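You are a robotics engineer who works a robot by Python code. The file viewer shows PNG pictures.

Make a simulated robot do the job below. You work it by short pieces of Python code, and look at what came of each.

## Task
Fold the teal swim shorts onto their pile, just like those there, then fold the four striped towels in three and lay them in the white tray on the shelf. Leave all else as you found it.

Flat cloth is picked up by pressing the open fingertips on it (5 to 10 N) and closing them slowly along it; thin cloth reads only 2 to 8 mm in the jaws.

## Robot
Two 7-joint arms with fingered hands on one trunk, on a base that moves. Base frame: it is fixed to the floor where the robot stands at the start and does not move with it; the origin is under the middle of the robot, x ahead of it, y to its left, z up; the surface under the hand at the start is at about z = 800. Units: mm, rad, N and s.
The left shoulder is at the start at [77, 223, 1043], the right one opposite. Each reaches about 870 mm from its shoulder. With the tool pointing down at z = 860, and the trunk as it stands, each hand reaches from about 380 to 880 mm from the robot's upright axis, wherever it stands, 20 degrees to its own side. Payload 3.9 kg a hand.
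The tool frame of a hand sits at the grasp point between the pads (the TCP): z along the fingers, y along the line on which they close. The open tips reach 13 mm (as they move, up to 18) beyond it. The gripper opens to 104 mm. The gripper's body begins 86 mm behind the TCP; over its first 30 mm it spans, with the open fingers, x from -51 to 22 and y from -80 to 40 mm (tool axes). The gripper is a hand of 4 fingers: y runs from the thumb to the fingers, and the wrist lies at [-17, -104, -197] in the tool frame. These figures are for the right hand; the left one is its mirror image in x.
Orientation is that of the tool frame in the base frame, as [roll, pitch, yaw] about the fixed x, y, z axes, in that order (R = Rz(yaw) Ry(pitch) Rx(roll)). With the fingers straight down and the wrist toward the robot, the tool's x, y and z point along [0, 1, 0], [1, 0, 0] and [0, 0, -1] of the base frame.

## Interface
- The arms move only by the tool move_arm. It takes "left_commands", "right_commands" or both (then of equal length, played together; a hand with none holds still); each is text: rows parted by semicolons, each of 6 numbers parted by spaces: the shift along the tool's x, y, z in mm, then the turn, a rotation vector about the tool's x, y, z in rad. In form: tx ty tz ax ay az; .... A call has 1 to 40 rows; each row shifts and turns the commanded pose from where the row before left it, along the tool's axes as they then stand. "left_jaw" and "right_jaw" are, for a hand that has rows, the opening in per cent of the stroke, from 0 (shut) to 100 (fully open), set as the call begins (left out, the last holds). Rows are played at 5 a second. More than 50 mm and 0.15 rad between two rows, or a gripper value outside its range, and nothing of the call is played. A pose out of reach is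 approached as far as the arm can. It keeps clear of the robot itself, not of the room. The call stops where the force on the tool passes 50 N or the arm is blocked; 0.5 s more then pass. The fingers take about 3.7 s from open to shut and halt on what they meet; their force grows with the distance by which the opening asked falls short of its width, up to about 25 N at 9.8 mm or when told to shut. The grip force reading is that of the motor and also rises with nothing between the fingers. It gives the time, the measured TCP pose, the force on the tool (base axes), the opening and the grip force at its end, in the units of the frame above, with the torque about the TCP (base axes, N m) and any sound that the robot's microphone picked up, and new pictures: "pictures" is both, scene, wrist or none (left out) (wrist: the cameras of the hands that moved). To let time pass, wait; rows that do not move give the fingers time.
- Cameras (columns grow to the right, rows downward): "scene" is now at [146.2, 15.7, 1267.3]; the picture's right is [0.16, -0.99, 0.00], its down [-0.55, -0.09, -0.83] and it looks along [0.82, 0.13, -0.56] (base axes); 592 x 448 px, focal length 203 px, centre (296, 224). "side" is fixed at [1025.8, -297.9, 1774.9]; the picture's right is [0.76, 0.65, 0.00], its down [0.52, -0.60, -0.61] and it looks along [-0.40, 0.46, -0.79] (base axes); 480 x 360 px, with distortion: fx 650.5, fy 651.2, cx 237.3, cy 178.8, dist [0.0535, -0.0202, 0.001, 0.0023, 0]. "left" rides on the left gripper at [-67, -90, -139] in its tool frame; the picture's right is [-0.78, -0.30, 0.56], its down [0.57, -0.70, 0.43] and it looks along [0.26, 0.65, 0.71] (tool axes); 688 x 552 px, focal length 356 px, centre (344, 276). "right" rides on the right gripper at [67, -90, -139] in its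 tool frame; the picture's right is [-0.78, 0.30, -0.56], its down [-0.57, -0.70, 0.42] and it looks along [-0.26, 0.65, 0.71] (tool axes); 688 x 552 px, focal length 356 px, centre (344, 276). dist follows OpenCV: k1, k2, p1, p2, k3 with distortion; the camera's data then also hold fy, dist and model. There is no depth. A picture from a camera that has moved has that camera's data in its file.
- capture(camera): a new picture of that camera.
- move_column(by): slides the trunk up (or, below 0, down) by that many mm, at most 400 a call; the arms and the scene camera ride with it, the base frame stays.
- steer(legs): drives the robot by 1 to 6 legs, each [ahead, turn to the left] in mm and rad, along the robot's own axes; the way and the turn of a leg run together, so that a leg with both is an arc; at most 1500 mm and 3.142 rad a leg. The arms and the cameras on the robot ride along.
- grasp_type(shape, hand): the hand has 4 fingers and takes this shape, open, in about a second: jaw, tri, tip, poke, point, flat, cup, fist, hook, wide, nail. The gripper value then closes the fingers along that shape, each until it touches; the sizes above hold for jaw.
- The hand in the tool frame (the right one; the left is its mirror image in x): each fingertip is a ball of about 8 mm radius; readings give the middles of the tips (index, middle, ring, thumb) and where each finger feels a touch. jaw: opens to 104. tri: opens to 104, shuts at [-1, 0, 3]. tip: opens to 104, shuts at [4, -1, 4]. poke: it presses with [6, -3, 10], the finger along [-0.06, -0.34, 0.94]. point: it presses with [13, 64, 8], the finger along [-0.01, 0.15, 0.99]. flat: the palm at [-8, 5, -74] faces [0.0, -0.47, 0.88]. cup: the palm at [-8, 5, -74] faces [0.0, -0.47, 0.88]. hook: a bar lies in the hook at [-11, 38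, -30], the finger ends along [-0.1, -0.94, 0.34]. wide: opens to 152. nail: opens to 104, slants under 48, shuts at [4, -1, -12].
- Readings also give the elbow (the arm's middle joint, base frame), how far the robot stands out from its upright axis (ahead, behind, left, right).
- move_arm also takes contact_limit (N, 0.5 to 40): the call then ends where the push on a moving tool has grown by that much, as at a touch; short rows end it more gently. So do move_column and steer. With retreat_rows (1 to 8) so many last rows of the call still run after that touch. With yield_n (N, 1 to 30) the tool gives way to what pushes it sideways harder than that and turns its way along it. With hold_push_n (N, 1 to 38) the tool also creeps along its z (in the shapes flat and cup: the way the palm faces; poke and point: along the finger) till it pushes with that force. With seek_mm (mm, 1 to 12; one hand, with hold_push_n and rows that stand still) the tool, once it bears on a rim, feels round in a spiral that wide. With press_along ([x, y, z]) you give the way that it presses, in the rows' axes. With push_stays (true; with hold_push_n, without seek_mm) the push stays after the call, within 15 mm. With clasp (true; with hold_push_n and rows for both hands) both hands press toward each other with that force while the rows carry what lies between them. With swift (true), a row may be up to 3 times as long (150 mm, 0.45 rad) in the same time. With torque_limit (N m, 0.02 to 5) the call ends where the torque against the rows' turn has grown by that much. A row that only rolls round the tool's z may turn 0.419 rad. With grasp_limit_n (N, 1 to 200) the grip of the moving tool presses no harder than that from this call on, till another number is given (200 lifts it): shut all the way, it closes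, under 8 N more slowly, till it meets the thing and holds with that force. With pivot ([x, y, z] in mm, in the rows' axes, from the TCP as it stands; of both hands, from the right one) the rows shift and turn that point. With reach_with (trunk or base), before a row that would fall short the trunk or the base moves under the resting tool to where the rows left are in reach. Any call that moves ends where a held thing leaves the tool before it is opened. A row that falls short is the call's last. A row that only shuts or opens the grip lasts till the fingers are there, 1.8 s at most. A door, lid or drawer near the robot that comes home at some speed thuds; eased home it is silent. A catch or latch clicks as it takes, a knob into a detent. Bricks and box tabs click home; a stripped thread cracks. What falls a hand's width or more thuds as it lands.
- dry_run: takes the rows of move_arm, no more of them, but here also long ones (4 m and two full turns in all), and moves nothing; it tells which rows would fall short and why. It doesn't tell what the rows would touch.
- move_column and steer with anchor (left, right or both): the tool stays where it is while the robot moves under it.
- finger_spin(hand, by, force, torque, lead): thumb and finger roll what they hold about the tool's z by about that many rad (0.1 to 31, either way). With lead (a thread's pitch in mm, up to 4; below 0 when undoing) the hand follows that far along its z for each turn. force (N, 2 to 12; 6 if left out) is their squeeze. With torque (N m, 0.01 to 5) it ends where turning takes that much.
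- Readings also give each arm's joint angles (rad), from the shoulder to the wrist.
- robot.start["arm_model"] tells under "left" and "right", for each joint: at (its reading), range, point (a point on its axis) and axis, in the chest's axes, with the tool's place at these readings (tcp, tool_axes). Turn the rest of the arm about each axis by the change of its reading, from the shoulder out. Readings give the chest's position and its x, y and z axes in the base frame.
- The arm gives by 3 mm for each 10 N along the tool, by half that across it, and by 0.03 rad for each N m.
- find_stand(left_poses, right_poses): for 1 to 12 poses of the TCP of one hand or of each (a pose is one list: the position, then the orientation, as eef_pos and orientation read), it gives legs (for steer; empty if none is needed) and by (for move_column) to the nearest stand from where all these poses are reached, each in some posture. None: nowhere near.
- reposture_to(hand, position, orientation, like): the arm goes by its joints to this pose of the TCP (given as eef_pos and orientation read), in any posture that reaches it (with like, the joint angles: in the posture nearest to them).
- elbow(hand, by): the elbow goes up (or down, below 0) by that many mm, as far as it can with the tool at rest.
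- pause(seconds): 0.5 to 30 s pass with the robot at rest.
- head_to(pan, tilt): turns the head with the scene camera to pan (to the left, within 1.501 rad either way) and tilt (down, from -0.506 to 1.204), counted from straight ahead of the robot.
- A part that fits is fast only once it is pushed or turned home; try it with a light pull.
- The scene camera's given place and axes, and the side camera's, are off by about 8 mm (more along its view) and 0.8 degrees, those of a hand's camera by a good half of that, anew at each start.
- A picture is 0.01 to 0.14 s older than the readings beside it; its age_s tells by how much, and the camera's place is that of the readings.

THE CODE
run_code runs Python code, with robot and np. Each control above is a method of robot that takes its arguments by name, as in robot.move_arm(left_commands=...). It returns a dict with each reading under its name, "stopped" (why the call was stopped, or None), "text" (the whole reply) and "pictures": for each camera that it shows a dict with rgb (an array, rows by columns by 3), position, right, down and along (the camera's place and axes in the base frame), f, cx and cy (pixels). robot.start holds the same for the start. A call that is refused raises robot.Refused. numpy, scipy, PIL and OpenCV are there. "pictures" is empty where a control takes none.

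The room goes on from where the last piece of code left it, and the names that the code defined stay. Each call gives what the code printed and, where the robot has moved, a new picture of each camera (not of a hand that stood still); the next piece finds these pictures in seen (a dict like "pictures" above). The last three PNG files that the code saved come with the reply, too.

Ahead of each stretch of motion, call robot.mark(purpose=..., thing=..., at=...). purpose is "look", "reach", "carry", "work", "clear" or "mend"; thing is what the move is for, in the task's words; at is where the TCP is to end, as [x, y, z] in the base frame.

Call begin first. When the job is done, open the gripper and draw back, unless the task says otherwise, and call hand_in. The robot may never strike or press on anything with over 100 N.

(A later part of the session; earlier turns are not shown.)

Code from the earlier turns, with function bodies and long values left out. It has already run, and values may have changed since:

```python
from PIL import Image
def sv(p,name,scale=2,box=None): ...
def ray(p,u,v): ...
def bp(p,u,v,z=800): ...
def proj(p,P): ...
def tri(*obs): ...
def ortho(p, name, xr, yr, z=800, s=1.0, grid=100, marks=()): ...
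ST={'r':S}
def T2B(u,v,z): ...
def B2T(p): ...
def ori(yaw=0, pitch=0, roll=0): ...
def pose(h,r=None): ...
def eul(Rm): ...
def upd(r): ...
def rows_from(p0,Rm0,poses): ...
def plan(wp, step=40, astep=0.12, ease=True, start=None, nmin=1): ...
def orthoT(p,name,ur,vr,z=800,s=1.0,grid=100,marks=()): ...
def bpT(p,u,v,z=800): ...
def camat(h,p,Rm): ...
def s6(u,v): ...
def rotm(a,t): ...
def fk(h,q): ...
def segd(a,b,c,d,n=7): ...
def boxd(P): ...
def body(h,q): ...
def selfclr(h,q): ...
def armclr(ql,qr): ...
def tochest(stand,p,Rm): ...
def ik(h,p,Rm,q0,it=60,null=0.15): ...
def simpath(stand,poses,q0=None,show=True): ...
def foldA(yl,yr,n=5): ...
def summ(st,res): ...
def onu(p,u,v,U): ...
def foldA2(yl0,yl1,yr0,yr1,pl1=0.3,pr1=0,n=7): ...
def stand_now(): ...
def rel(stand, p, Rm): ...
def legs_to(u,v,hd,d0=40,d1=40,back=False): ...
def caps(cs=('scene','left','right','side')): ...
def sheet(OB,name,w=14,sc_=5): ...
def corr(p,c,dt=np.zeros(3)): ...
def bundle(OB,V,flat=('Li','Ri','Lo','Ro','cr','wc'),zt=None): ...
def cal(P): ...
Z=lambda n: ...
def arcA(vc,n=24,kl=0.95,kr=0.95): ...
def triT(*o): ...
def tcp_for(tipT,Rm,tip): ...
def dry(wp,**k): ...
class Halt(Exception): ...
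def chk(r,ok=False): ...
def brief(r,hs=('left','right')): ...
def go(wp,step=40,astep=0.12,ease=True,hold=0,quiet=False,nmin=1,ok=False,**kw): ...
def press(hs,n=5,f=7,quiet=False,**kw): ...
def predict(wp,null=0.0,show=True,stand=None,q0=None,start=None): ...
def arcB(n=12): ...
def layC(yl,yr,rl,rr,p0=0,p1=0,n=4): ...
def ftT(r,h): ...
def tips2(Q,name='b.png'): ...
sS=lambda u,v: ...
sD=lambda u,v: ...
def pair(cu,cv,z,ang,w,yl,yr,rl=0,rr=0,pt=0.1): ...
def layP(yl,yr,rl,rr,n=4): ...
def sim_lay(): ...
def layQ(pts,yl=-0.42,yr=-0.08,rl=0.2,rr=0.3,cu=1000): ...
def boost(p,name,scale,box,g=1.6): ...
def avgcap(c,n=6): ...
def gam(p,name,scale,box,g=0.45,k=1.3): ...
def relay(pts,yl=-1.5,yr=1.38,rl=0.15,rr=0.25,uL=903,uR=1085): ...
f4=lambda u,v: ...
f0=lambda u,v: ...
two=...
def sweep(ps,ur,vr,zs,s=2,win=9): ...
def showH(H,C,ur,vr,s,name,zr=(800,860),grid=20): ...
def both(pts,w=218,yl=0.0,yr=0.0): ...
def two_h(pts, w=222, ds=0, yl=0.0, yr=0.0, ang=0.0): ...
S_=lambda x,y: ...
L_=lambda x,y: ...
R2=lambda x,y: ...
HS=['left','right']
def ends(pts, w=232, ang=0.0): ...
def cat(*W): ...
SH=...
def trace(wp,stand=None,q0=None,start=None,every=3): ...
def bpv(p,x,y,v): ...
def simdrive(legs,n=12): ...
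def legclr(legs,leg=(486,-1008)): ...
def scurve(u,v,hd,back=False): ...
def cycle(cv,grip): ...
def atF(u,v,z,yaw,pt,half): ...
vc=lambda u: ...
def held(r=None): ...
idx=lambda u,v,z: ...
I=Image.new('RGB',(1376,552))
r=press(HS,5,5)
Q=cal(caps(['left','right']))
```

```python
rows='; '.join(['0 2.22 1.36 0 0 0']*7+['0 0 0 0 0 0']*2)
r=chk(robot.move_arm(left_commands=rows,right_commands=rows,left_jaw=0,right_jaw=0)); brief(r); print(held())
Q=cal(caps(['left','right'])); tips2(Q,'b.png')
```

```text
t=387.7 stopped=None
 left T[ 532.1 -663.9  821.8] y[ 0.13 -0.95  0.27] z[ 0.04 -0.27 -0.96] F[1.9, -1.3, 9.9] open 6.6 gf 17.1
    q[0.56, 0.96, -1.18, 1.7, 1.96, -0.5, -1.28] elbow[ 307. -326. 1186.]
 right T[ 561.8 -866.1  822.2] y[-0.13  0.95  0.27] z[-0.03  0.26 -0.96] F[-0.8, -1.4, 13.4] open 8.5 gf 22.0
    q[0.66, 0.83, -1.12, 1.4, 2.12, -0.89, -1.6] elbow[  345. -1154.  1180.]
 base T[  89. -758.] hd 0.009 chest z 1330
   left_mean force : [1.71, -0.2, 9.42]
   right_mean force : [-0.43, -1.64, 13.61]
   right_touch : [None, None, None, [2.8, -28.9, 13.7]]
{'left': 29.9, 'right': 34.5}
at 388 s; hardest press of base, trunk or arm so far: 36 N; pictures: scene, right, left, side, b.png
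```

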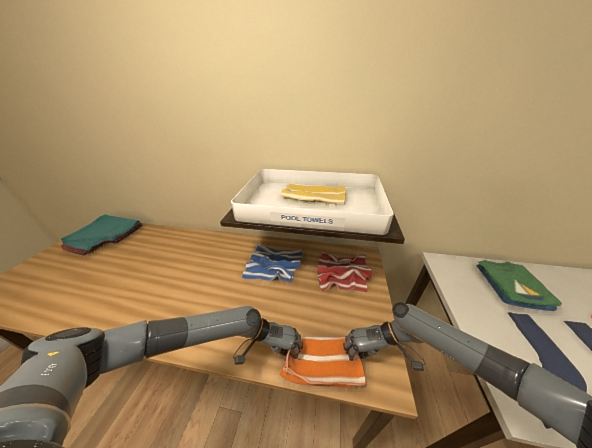

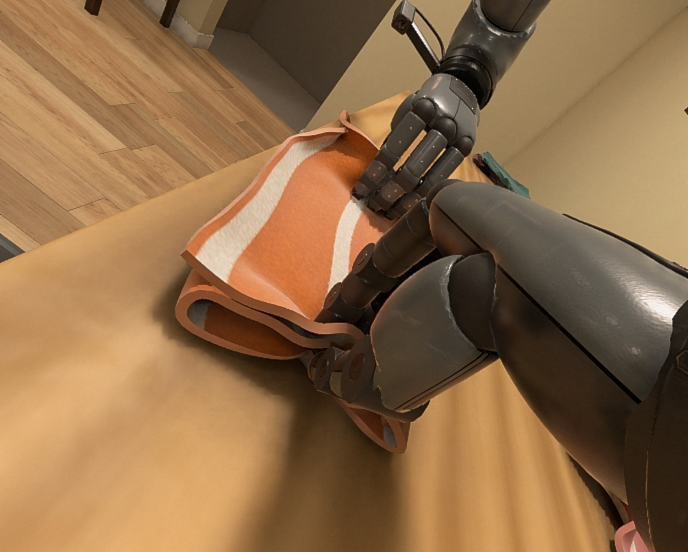

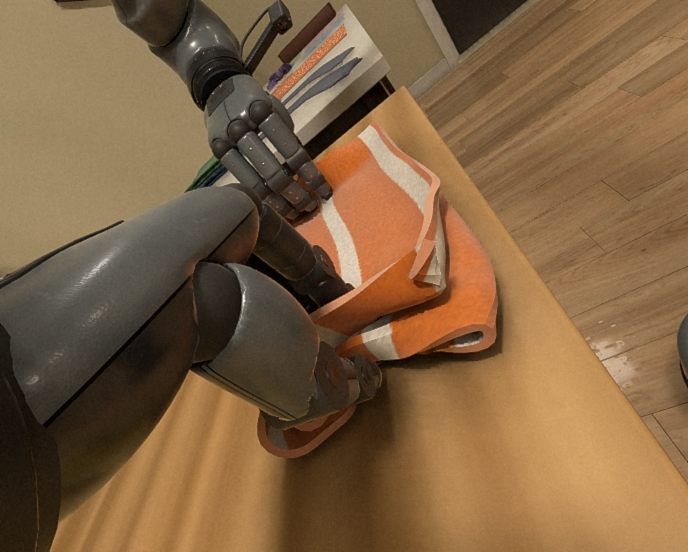

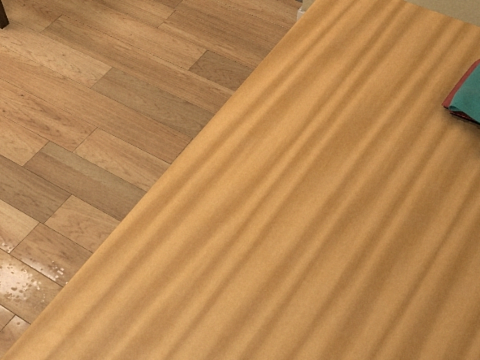

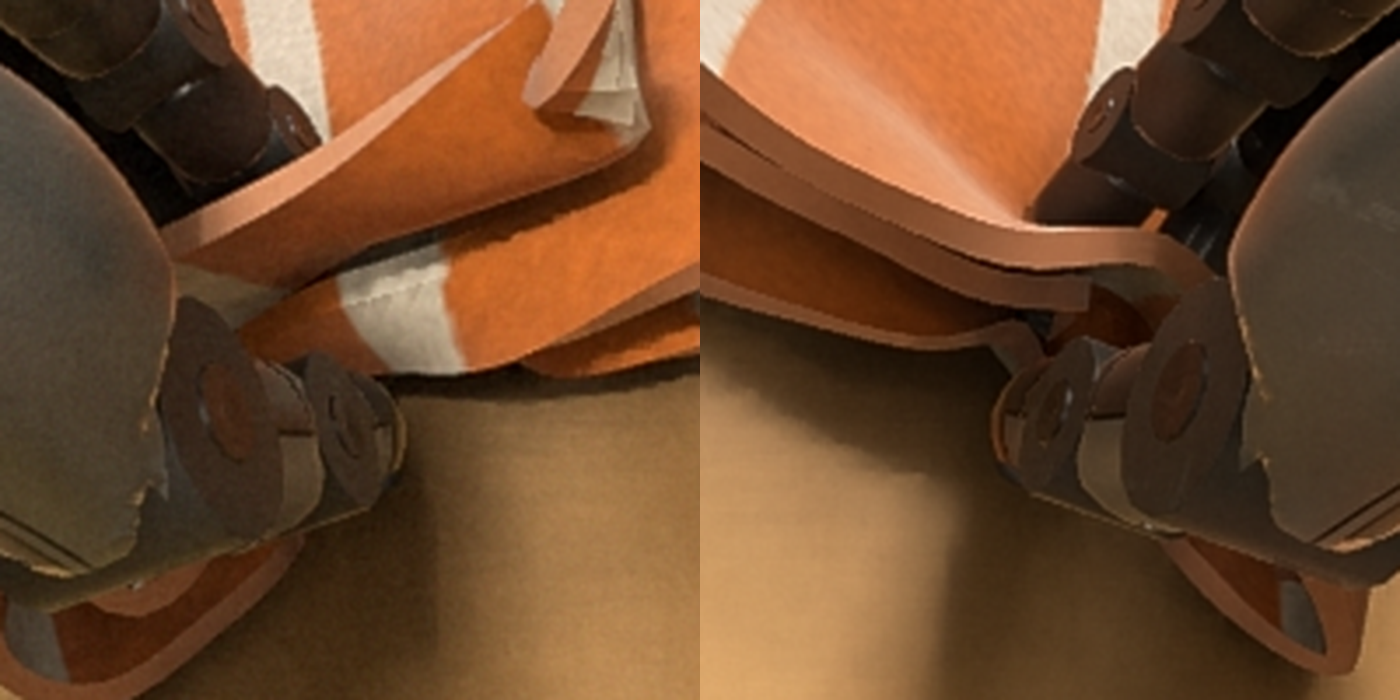

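```python
robot.mark(purpose='carry',thing='orange striped towel',at=T2B(903,-564,1175).round().tolist())
r=go(ends([(547,-765,845,0.27,205),(550,-764,905,0.27,207)],ang=0.14),step=25); print(held())
Q=cal(caps(['scene','left','right'])); gam(Q['scene'],'a.png',5,(230,270,430,420),g=0.7,k=1.1)
```

```text
t=389.6 stopped=None
 left T[ 536.  -661.1  900.8] y[ 0.13 -0.95  0.27] z[ 0.03 -0.26 -0.96] F[1.3, -2.5, -0.6] open 0.0 gf 24.9
    q[0.67, 1.14, -1.2, 1.94, 1.92, -0.49, -1.05] elbow[ 309. -299. 1239.]
 right T[ 564.2 -865.6  898.5] y[-0.13  0.95  0.27] z[-0.04  0.27 -0.96] F[-0.9, 3.1, -0.3] open 0.0 gf 25.2
    q[0.72, 1.0, -1.1, 1.65, 2.13, -0.88, -1.43] elbow[  341. -1187.  1222.]
 base T[  89. -758.] hd 0.009 chest z 1330
{'left': 21.1, 'right': 18.5}
at 390 s; hardest press of base, trunk or arm so far: 36 N; pictures: scene, right, left, side, a.png
```

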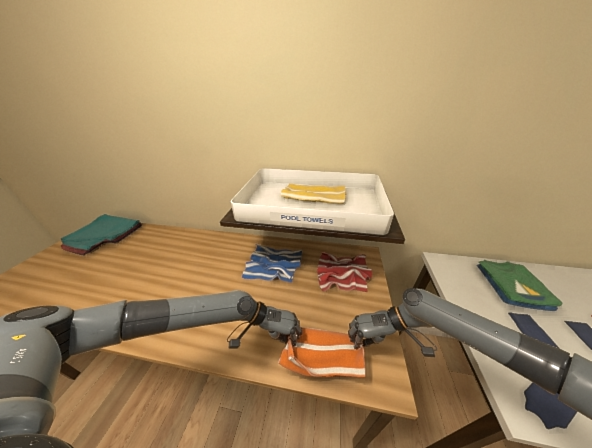

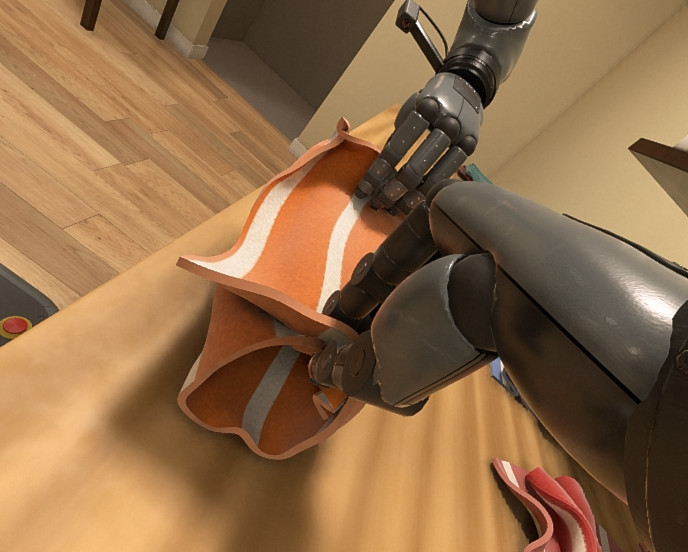

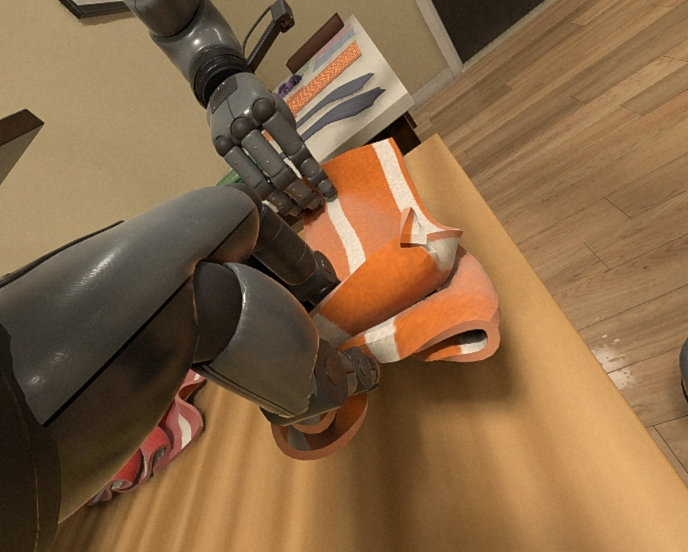

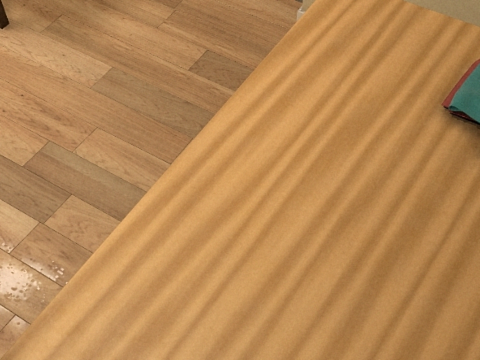

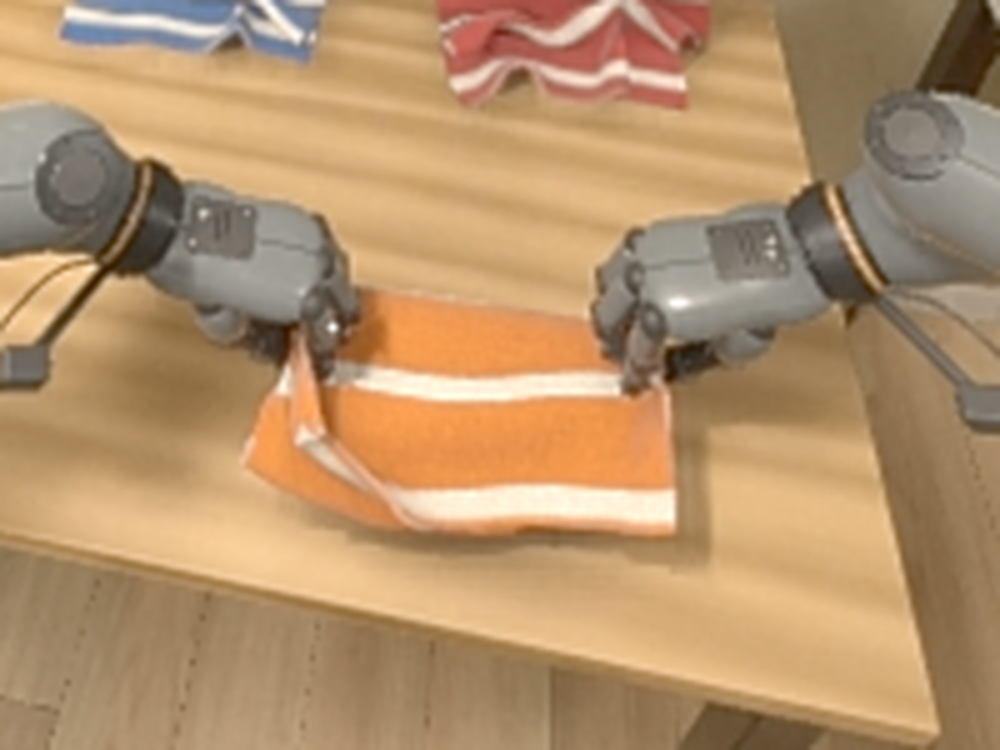

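```python
gam(Q['right'],'a.png',4.5,(150,220,430,480),g=0.6,k=1.2)
gam(Q['left'],'b.png',3.5,(240,120,530,480),g=0.6,k=1.2)
p=Q['right']
for n,(x,y) in dict(nearfold=(181,400),wave=(235,432),low=(275,459),far=(345,415),flapcorner=(178,262)).items():
    print(n,np.round(bpv(p,x,y,-900)))
```

```text
nearfold [ 525. -900.  836.]
wave [ 555. -900.  841.]
low [ 579. -900.  842.]
far [ 580. -900.  898.]
flapcorner [ 491. -900.  907.]
at 390 s; hardest press of base, trunk or arm so far: 36 N; pictures: a.png, b.png
```

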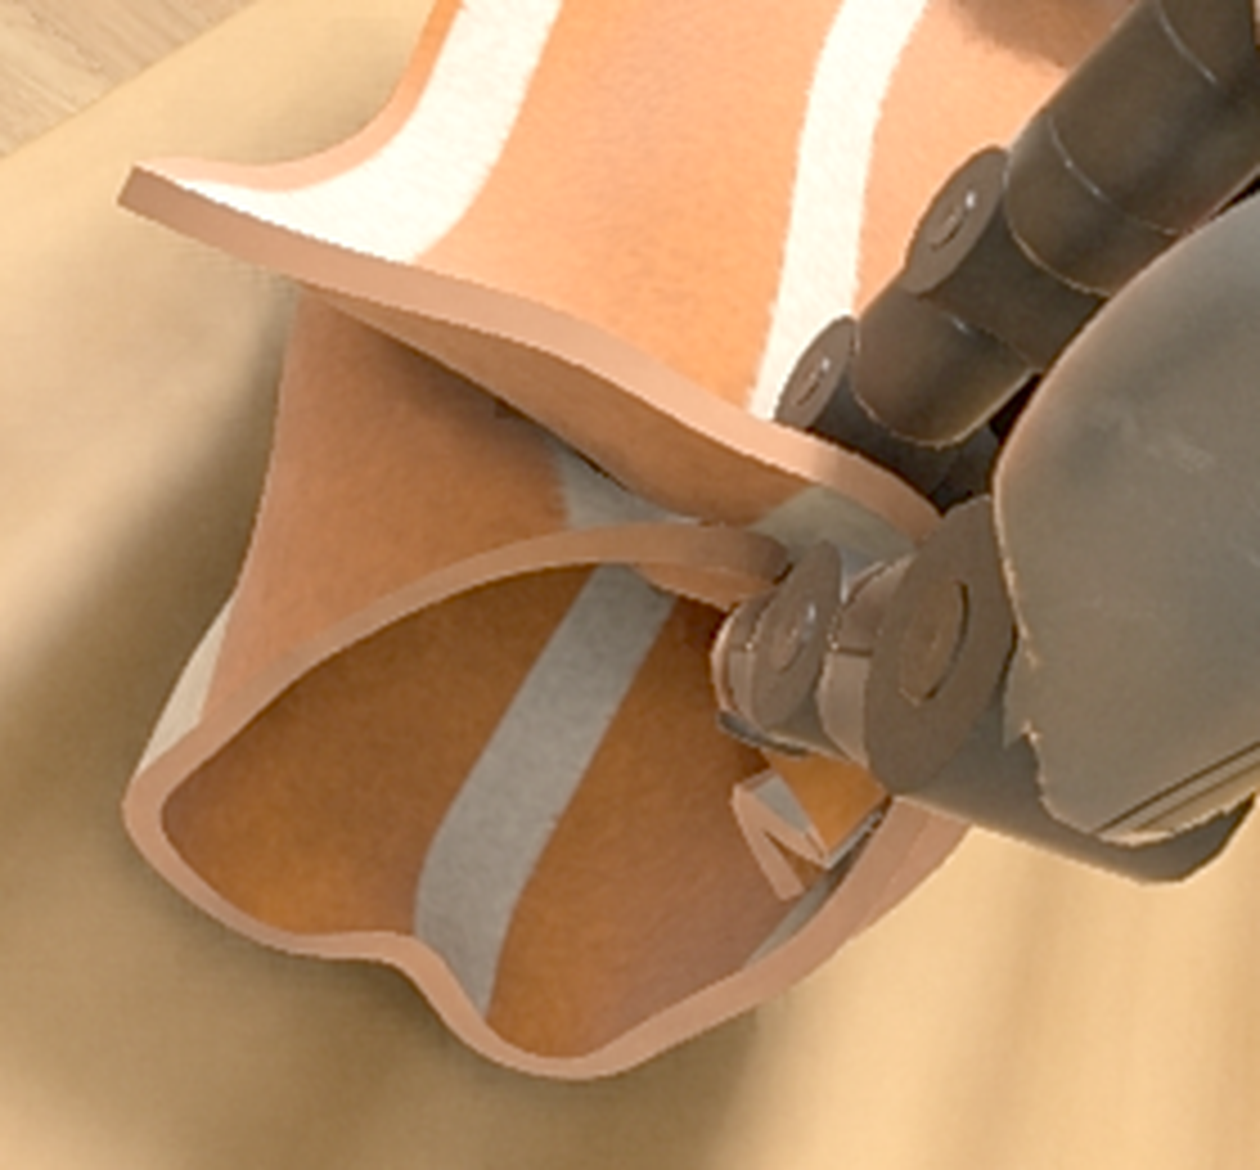

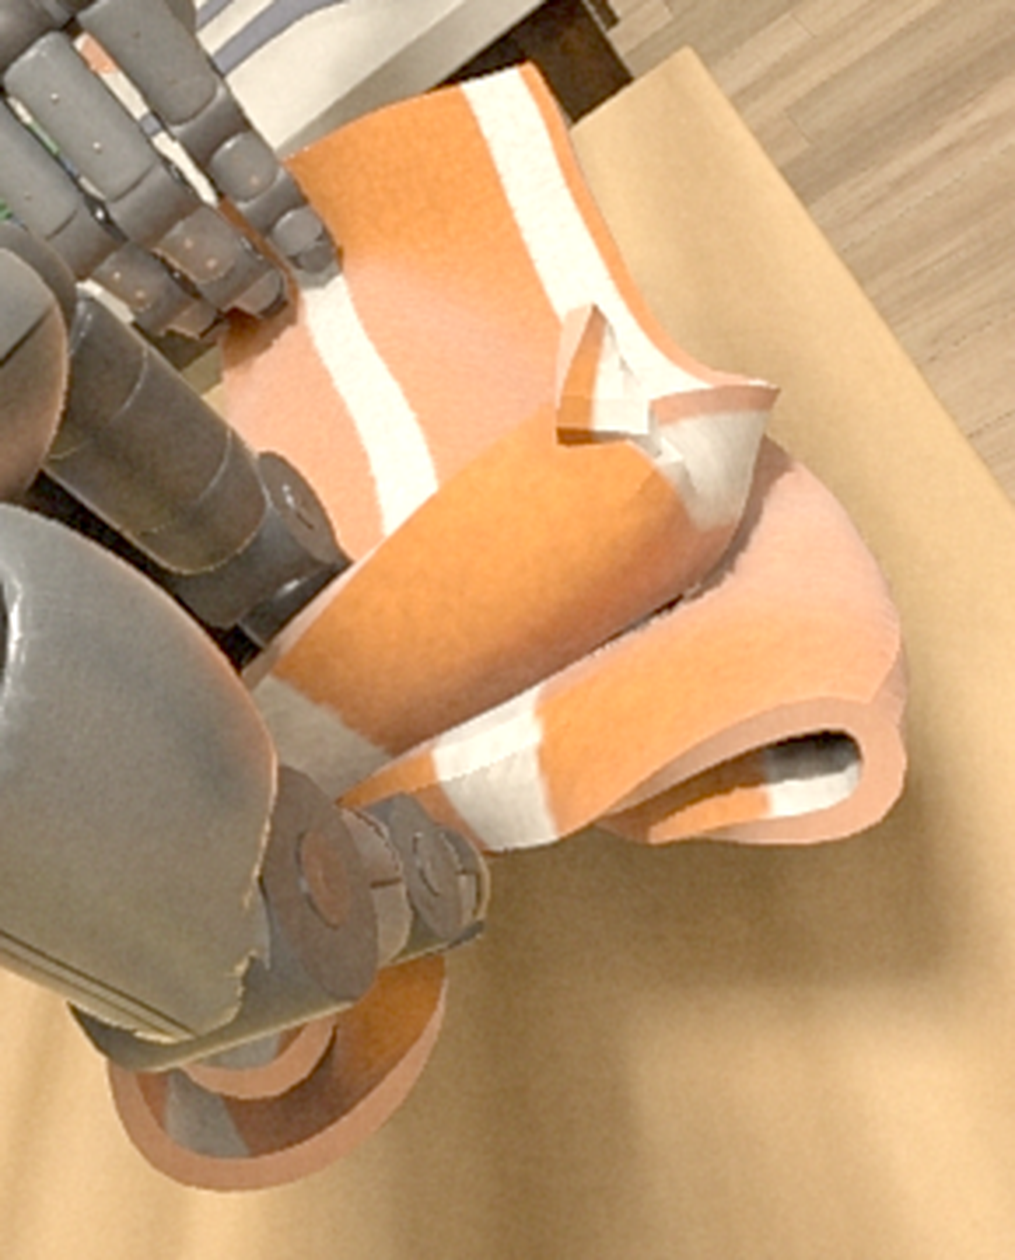

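```python
W=cat(ends([(560,-763,1000,0.26,205)],ang=0.11),ends([(590,-758,1200,0.24,205)],ang=0.04),ends([(612,-753,1345,0.23,205)],ang=0.009))
w_,q_=predict(W); dry(W)
legs=scurve(392,-668,0); print(legs,legclr(legs))
st=(392,-668,0,1330)
s0={h:ends([(915,-668,1345,0.23,205)])[h][0] for h in HS}
predict(ends([(918,-668,1250,0.23,205),(903,-668,1175,0.25,205),(903,-668,1180,0.25,258),(903,-668,1275,0.25,290)]),stand=st,q0=q_,start=s0)
```

```text
{'err': 0.0, 'elbz': 1233.26, 'self': 177.71, 'arms': 134.58, 'lim': 0.5, 'q4': 2.13, 'shelf': 138.41, 'wall': 494.0} {'left': ([1.36, 1.28, -0.77, 1.77, 2.36, -1.29, -0.67], [354.0, -315.0, 1397.0]), 'right': ([1.37, 1.28, -0.79, 1.77, 2.36, -1.28, -0.67], [361.0, -1197.0, 1400.0])}
13 rows: every row is in reach
[[160.4, 0.566], [160.4, -0.575]] 74.1933914477599
{'err': 0.0, 'elbz': 1345.0, 'self': 182.32, 'arms': 134.03, 'lim': 0.44, 'q4': 1.96, 'shelf': -7.72, 'wall': 190.14} {'left': ([1.16, 1.42, -0.76, 1.88, 2.41, -1.21, -0.84], [622.0, -197.0, 1379.0]), 'right': ([1.17, 1.42, -0.78, 1.88, 2.42, -1.2, -0.85], [621.0, -1139.0, 1382.0])}
at 390 s; hardest press of base, trunk or arm so far: 36 N; pictures: scene, side
```

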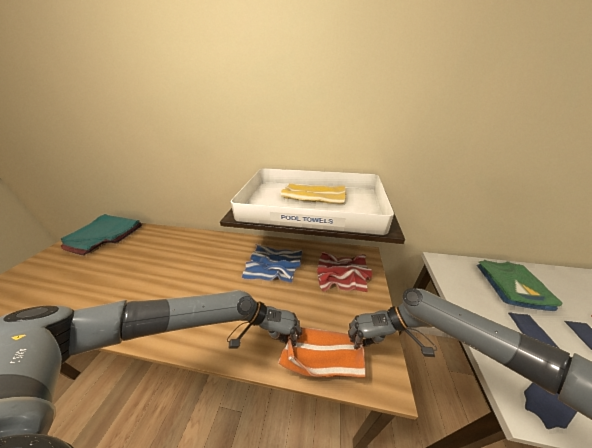

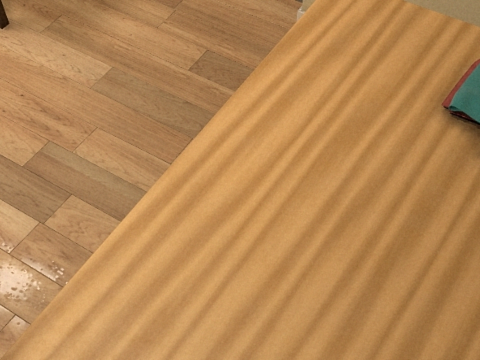

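```python
print(SH)
r=go(W,step=40); print(held())
Q=cal(caps(['scene','left','right'])); gam(Q['right'],'a.png',3,(100,150,480,552),g=0.6,k=1.2)
```

```text
(array([  800, -1005,  1117]), array([1200, -338, 1140]))
t=393.0 stopped=None
 left T[ 611.6 -652.7 1343.7] y[ 0.01 -0.97  0.22] z[ 0.   -0.22 -0.97] F[1.0, -2.2, -0.3] open 0.0 gf 25.1
    q[1.36, 1.27, -0.77, 1.77, 2.34, -1.29, -0.65] elbow[ 356. -315. 1396.]
 right T[ 614.7 -856.3 1343.9] y[-0.01  0.97  0.23] z[-0.    0.23 -0.97] F[-0.4, 2.9, -0.3] open 0.0 gf 24.8
    q[1.38, 1.28, -0.8, 1.76, 2.37, -1.29, -0.68] elbow[  361. -1195.  1400.]
 base T[  89. -758.] hd 0.009 chest z 1329
{'left': 22.0, 'right': 18.5}
at 393 s; hardest press of base, trunk or arm so far: 36 N; pictures: scene, right, left, side, a.png
```

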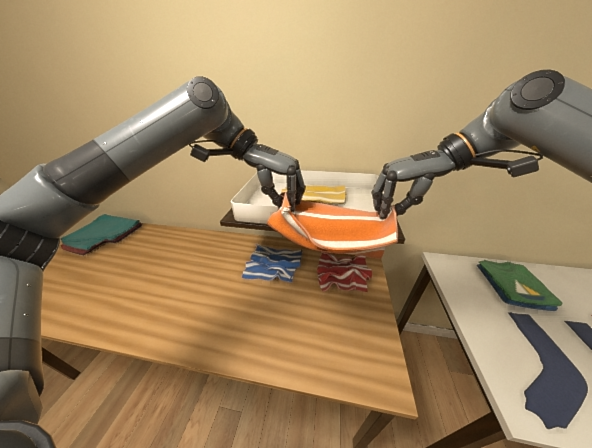

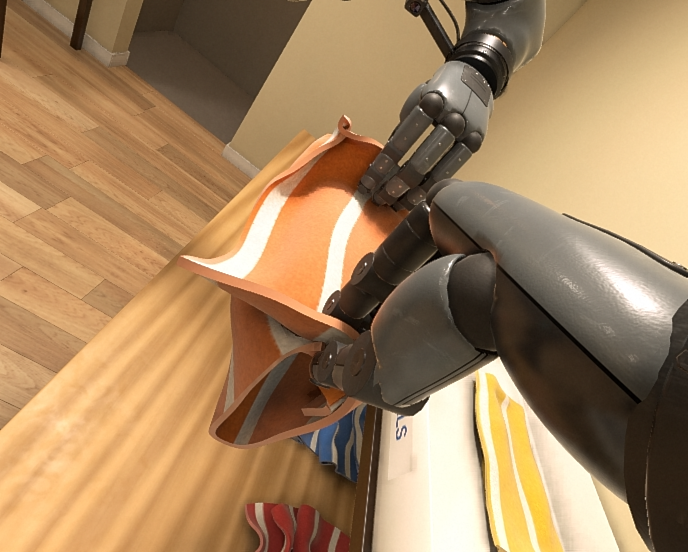

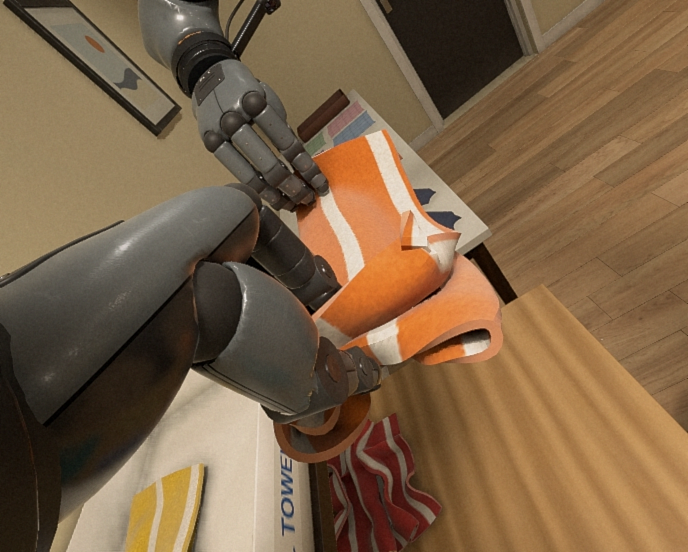

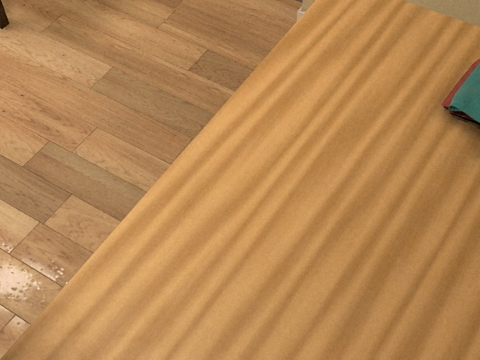

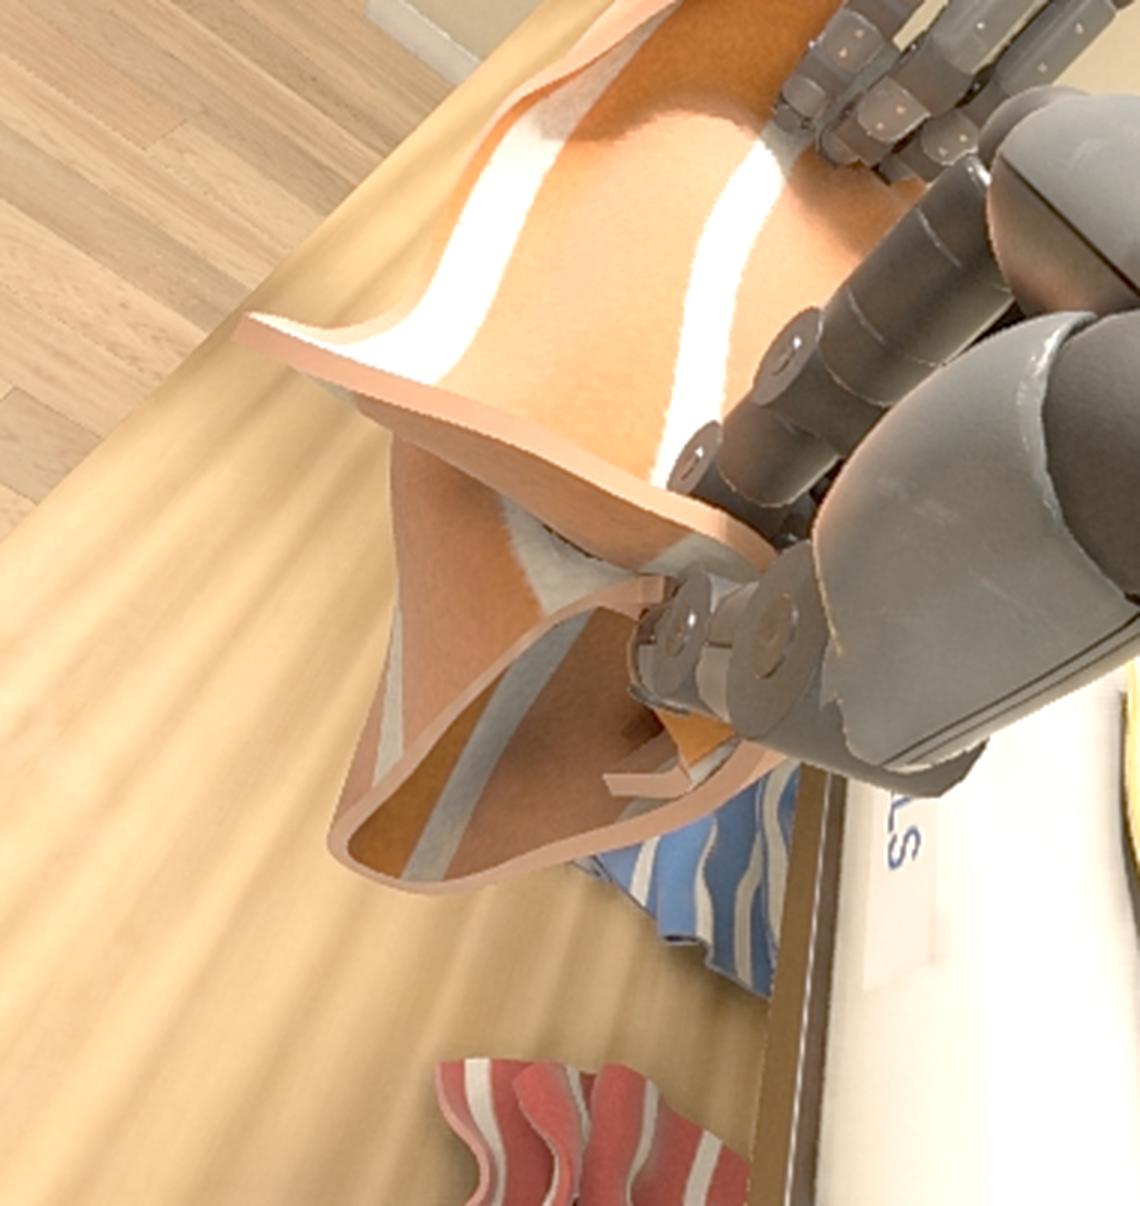

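```python
p=Q['right']
for v in(-890,-870,-850):
    print(v,[np.round(bpv(p,x,y,v)).tolist() for (x,y) in [(211,432),(235,447),(300,430),(350,405),(290,353),(303,411)]])
gam(Q['scene'],'a.png',6,(250,170,420,280),g=0.7,k=1.1)
```

```text
-890 [[593.0, -890.0, 1274.0], [609.0, -890.0, 1272.0], [621.0, -890.0, 1315.0], [624.0, -890.0, 1349.0], [589.0, -890.0, 1356.0], [614.0, -890.0, 1329.0]]
-870 [[603.0, -870.0, 1232.0], [622.0, -870.0, 1229.0], [637.0, -870.0, 1282.0], [640.0, -870.0, 1324.0], [597.0, -870.0, 1332.0], [628.0, -870.0, 1299.0]]
-850 [[612.0, -850.0, 1190.0], [635.0, -850.0, 1186.0], [653.0, -850.0, 1249.0], [657.0, -850.0, 1299.0], [606.0, -850.0, 1309.0], [642.0, -850.0, 1269.0]]
at 393 s; hardest press of base, trunk or arm so far: 36 N; pictures: a.png
```

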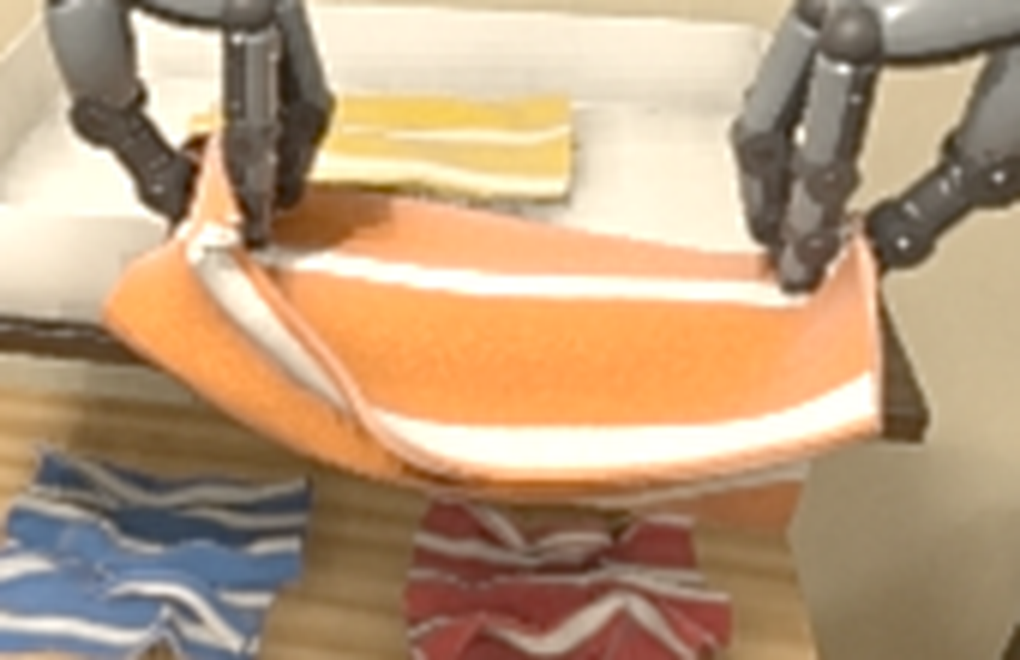

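```python
print(triT((Q['scene'],381.7,258.5),(Q['right'],213,436)))
```

```text
[ 605. -871. 1226.] [array([-0.7, -0.9]), array([-4.2,  1.9])]
[ 604.5045278  -871.09515741 1226.25518084]
at 393 s; hardest press of base, trunk or arm so far: 36 N; pictures: none, as the robot has not moved
```

```python
W=ends([(618,-753,1380,0.23,204)],ang=0.009)
assert dry(W)
r=go(W,step=20,quiet=True)
legs=scurve(392,-668,0); print(legs,legclr(legs))
r=chk(robot.steer(legs=legs)); brief(r); print(held())
Q=cal(caps(['scene','left','right'])); gam(Q['scene'],'a.png',2,(0,0,592,448),g=0.8,k=1.0)
```

```text
1 rows: every row is in reach
[[160.4, 0.566], [160.4, -0.575]] 74.12007382776095
t=398.7 stopped=None
 left T[ 921.2 -564.7 1379.4] y[-0.   -0.97  0.23] z[-0.01 -0.23 -0.97] F[1.0, -2.1, -0.5] open 0.0 gf 25.4
    q[1.44, 1.24, -0.77, 1.67, 2.37, -1.36, -0.64] elbow[ 671. -237. 1409.]
 right T[ 920.5 -769.4 1379.7] y[0.   0.97 0.22] z[ 0.    0.22 -0.97] F[-0.8, 2.9, -0.1] open 0.0 gf 25.1
    q[1.45, 1.24, -0.78, 1.68, 2.36, -1.36, -0.63] elbow[  669. -1097.  1410.]
 base T[ 395. -668.] hd -0.005 chest z 1329
{'left': 21.4, 'right': 18.5}
at 399 s; hardest press of base, trunk or arm so far: 36 N; pictures: scene, right, left, side, a.png
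```

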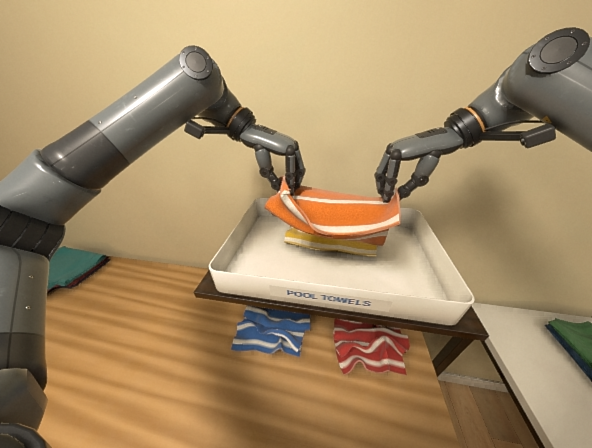

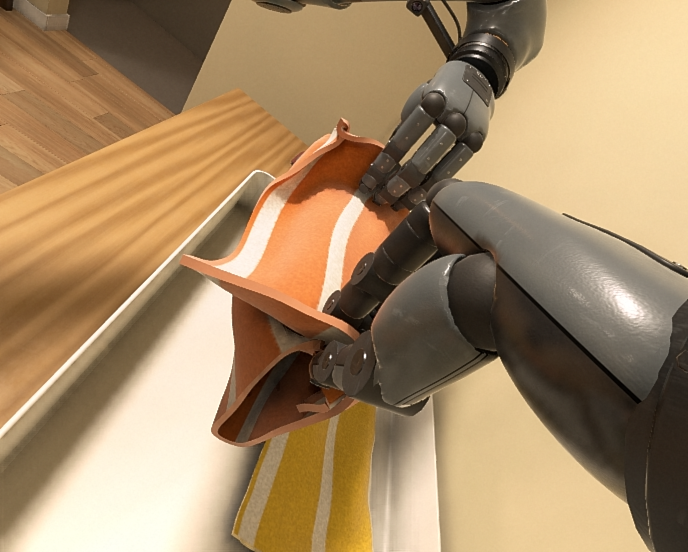

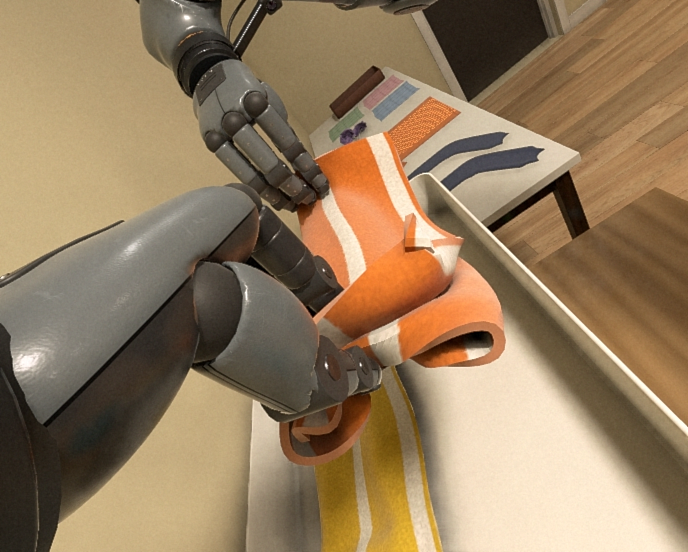

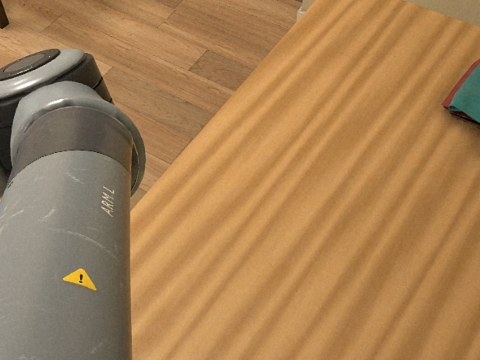

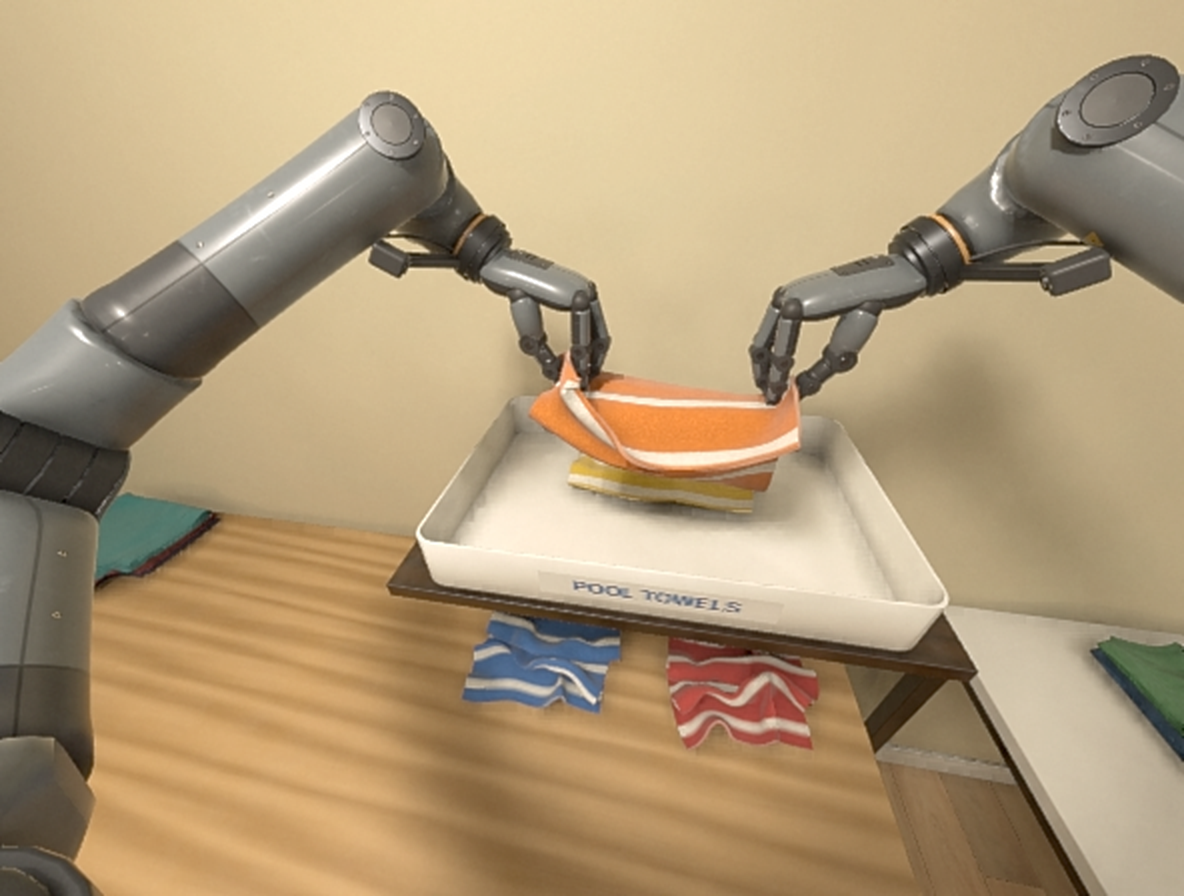

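```python
two(Q,(780,1180),(-980,-360),1221,'a.png',s=1.2,grid=50)
two(Q,(780,1180),(-980,-360),1152,'b.png',s=1.2,grid=50)
```

```text
at 399 s; hardest press of base, trunk or arm so far: 36 N; pictures: a.png, b.png
```

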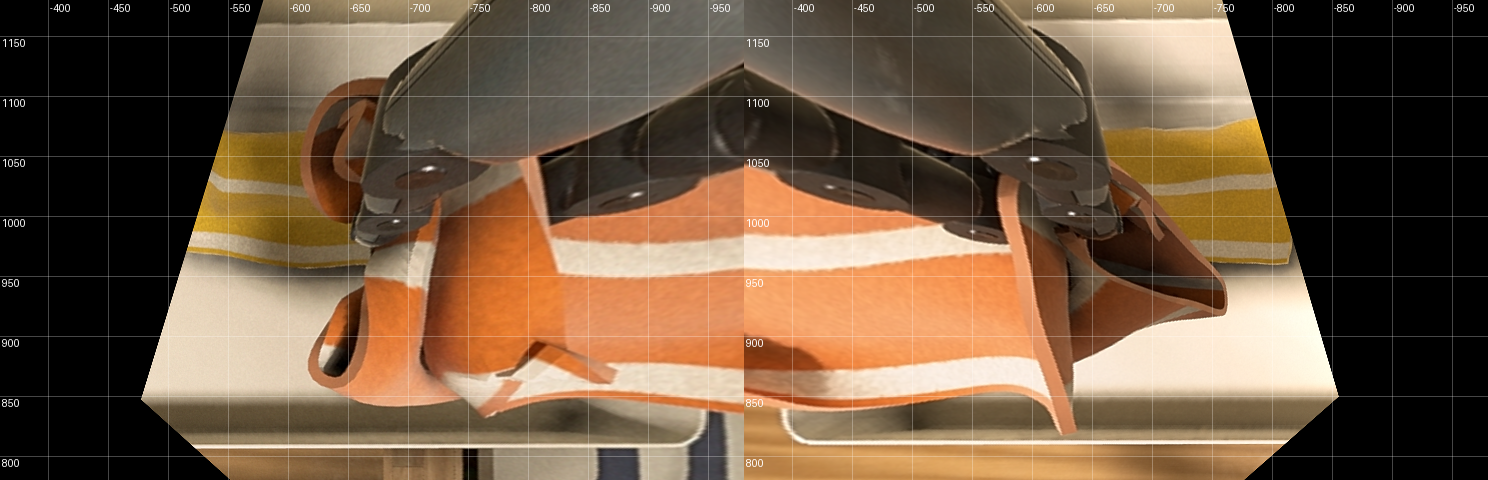

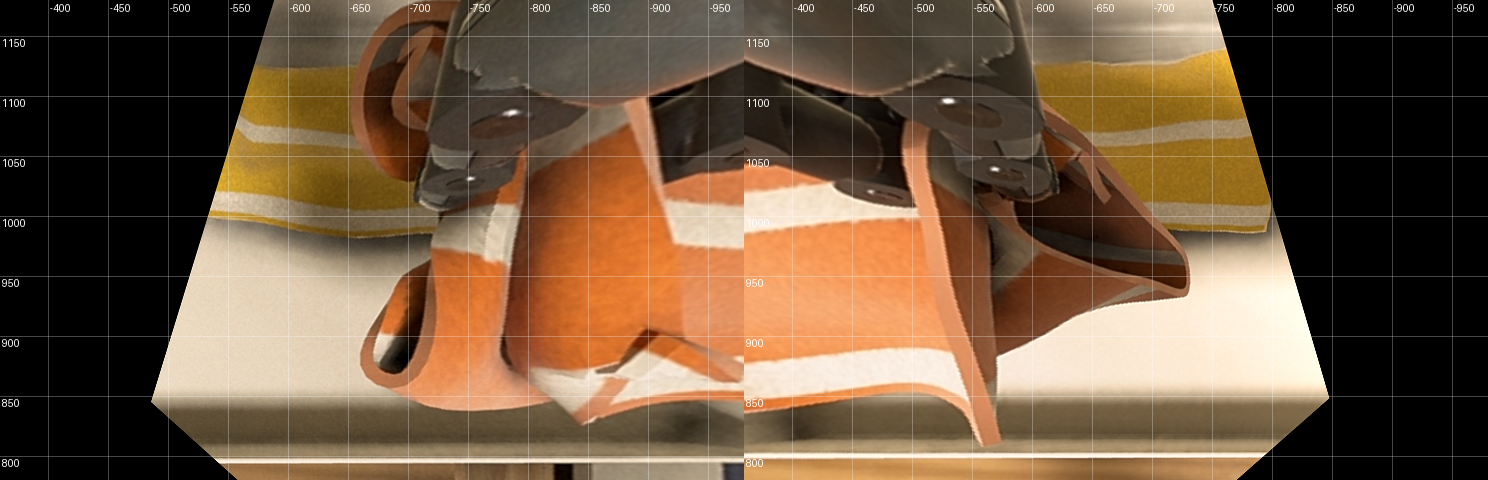

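```python
W=ends([(912,-668,1310,0.23,204),(909,-668,1265,0.23,204),(906,-668,1215,0.24,204)])
assert dry(W)
r=go(W,step=22); print(held())
Q=cal(caps(['scene','left','right'])); gam(Q['right'],'a.png',3,(100,150,480,552),g=0.8,k=1.0); gam(Q['left'],'b.png',3,(208,150,588,552),g=0.8,k=1.0)
```

```text
6 rows: every row is in reach
t=401.2 stopped=None
 left T[ 905.5 -566.4 1214.3] y[-0.   -0.97  0.24] z[ 0.   -0.24 -0.97] F[0.9, -1.4, -0.4] open 0.0 gf 24.6
    q[1.13, 1.32, -0.85, 1.94, 2.28, -1.06, -0.81] elbow[ 642. -206. 1357.]
 right T[ 905.5 -768.7 1215.9] y[-0.    0.97  0.23] z[-0.    0.23 -0.97] F[-0.5, 1.8, 0.1] open 0.0 gf 25.3
    q[1.13, 1.32, -0.85, 1.94, 2.28, -1.07, -0.81] elbow[  642. -1127.  1358.]
 base T[ 395. -668.] hd -0.005 chest z 1330
{'left': 21.4, 'right': 18.5}
at 402 s; hardest press of base, trunk or arm so far: 36 N; pictures: scene, right, left, side, a.png, b.png
```

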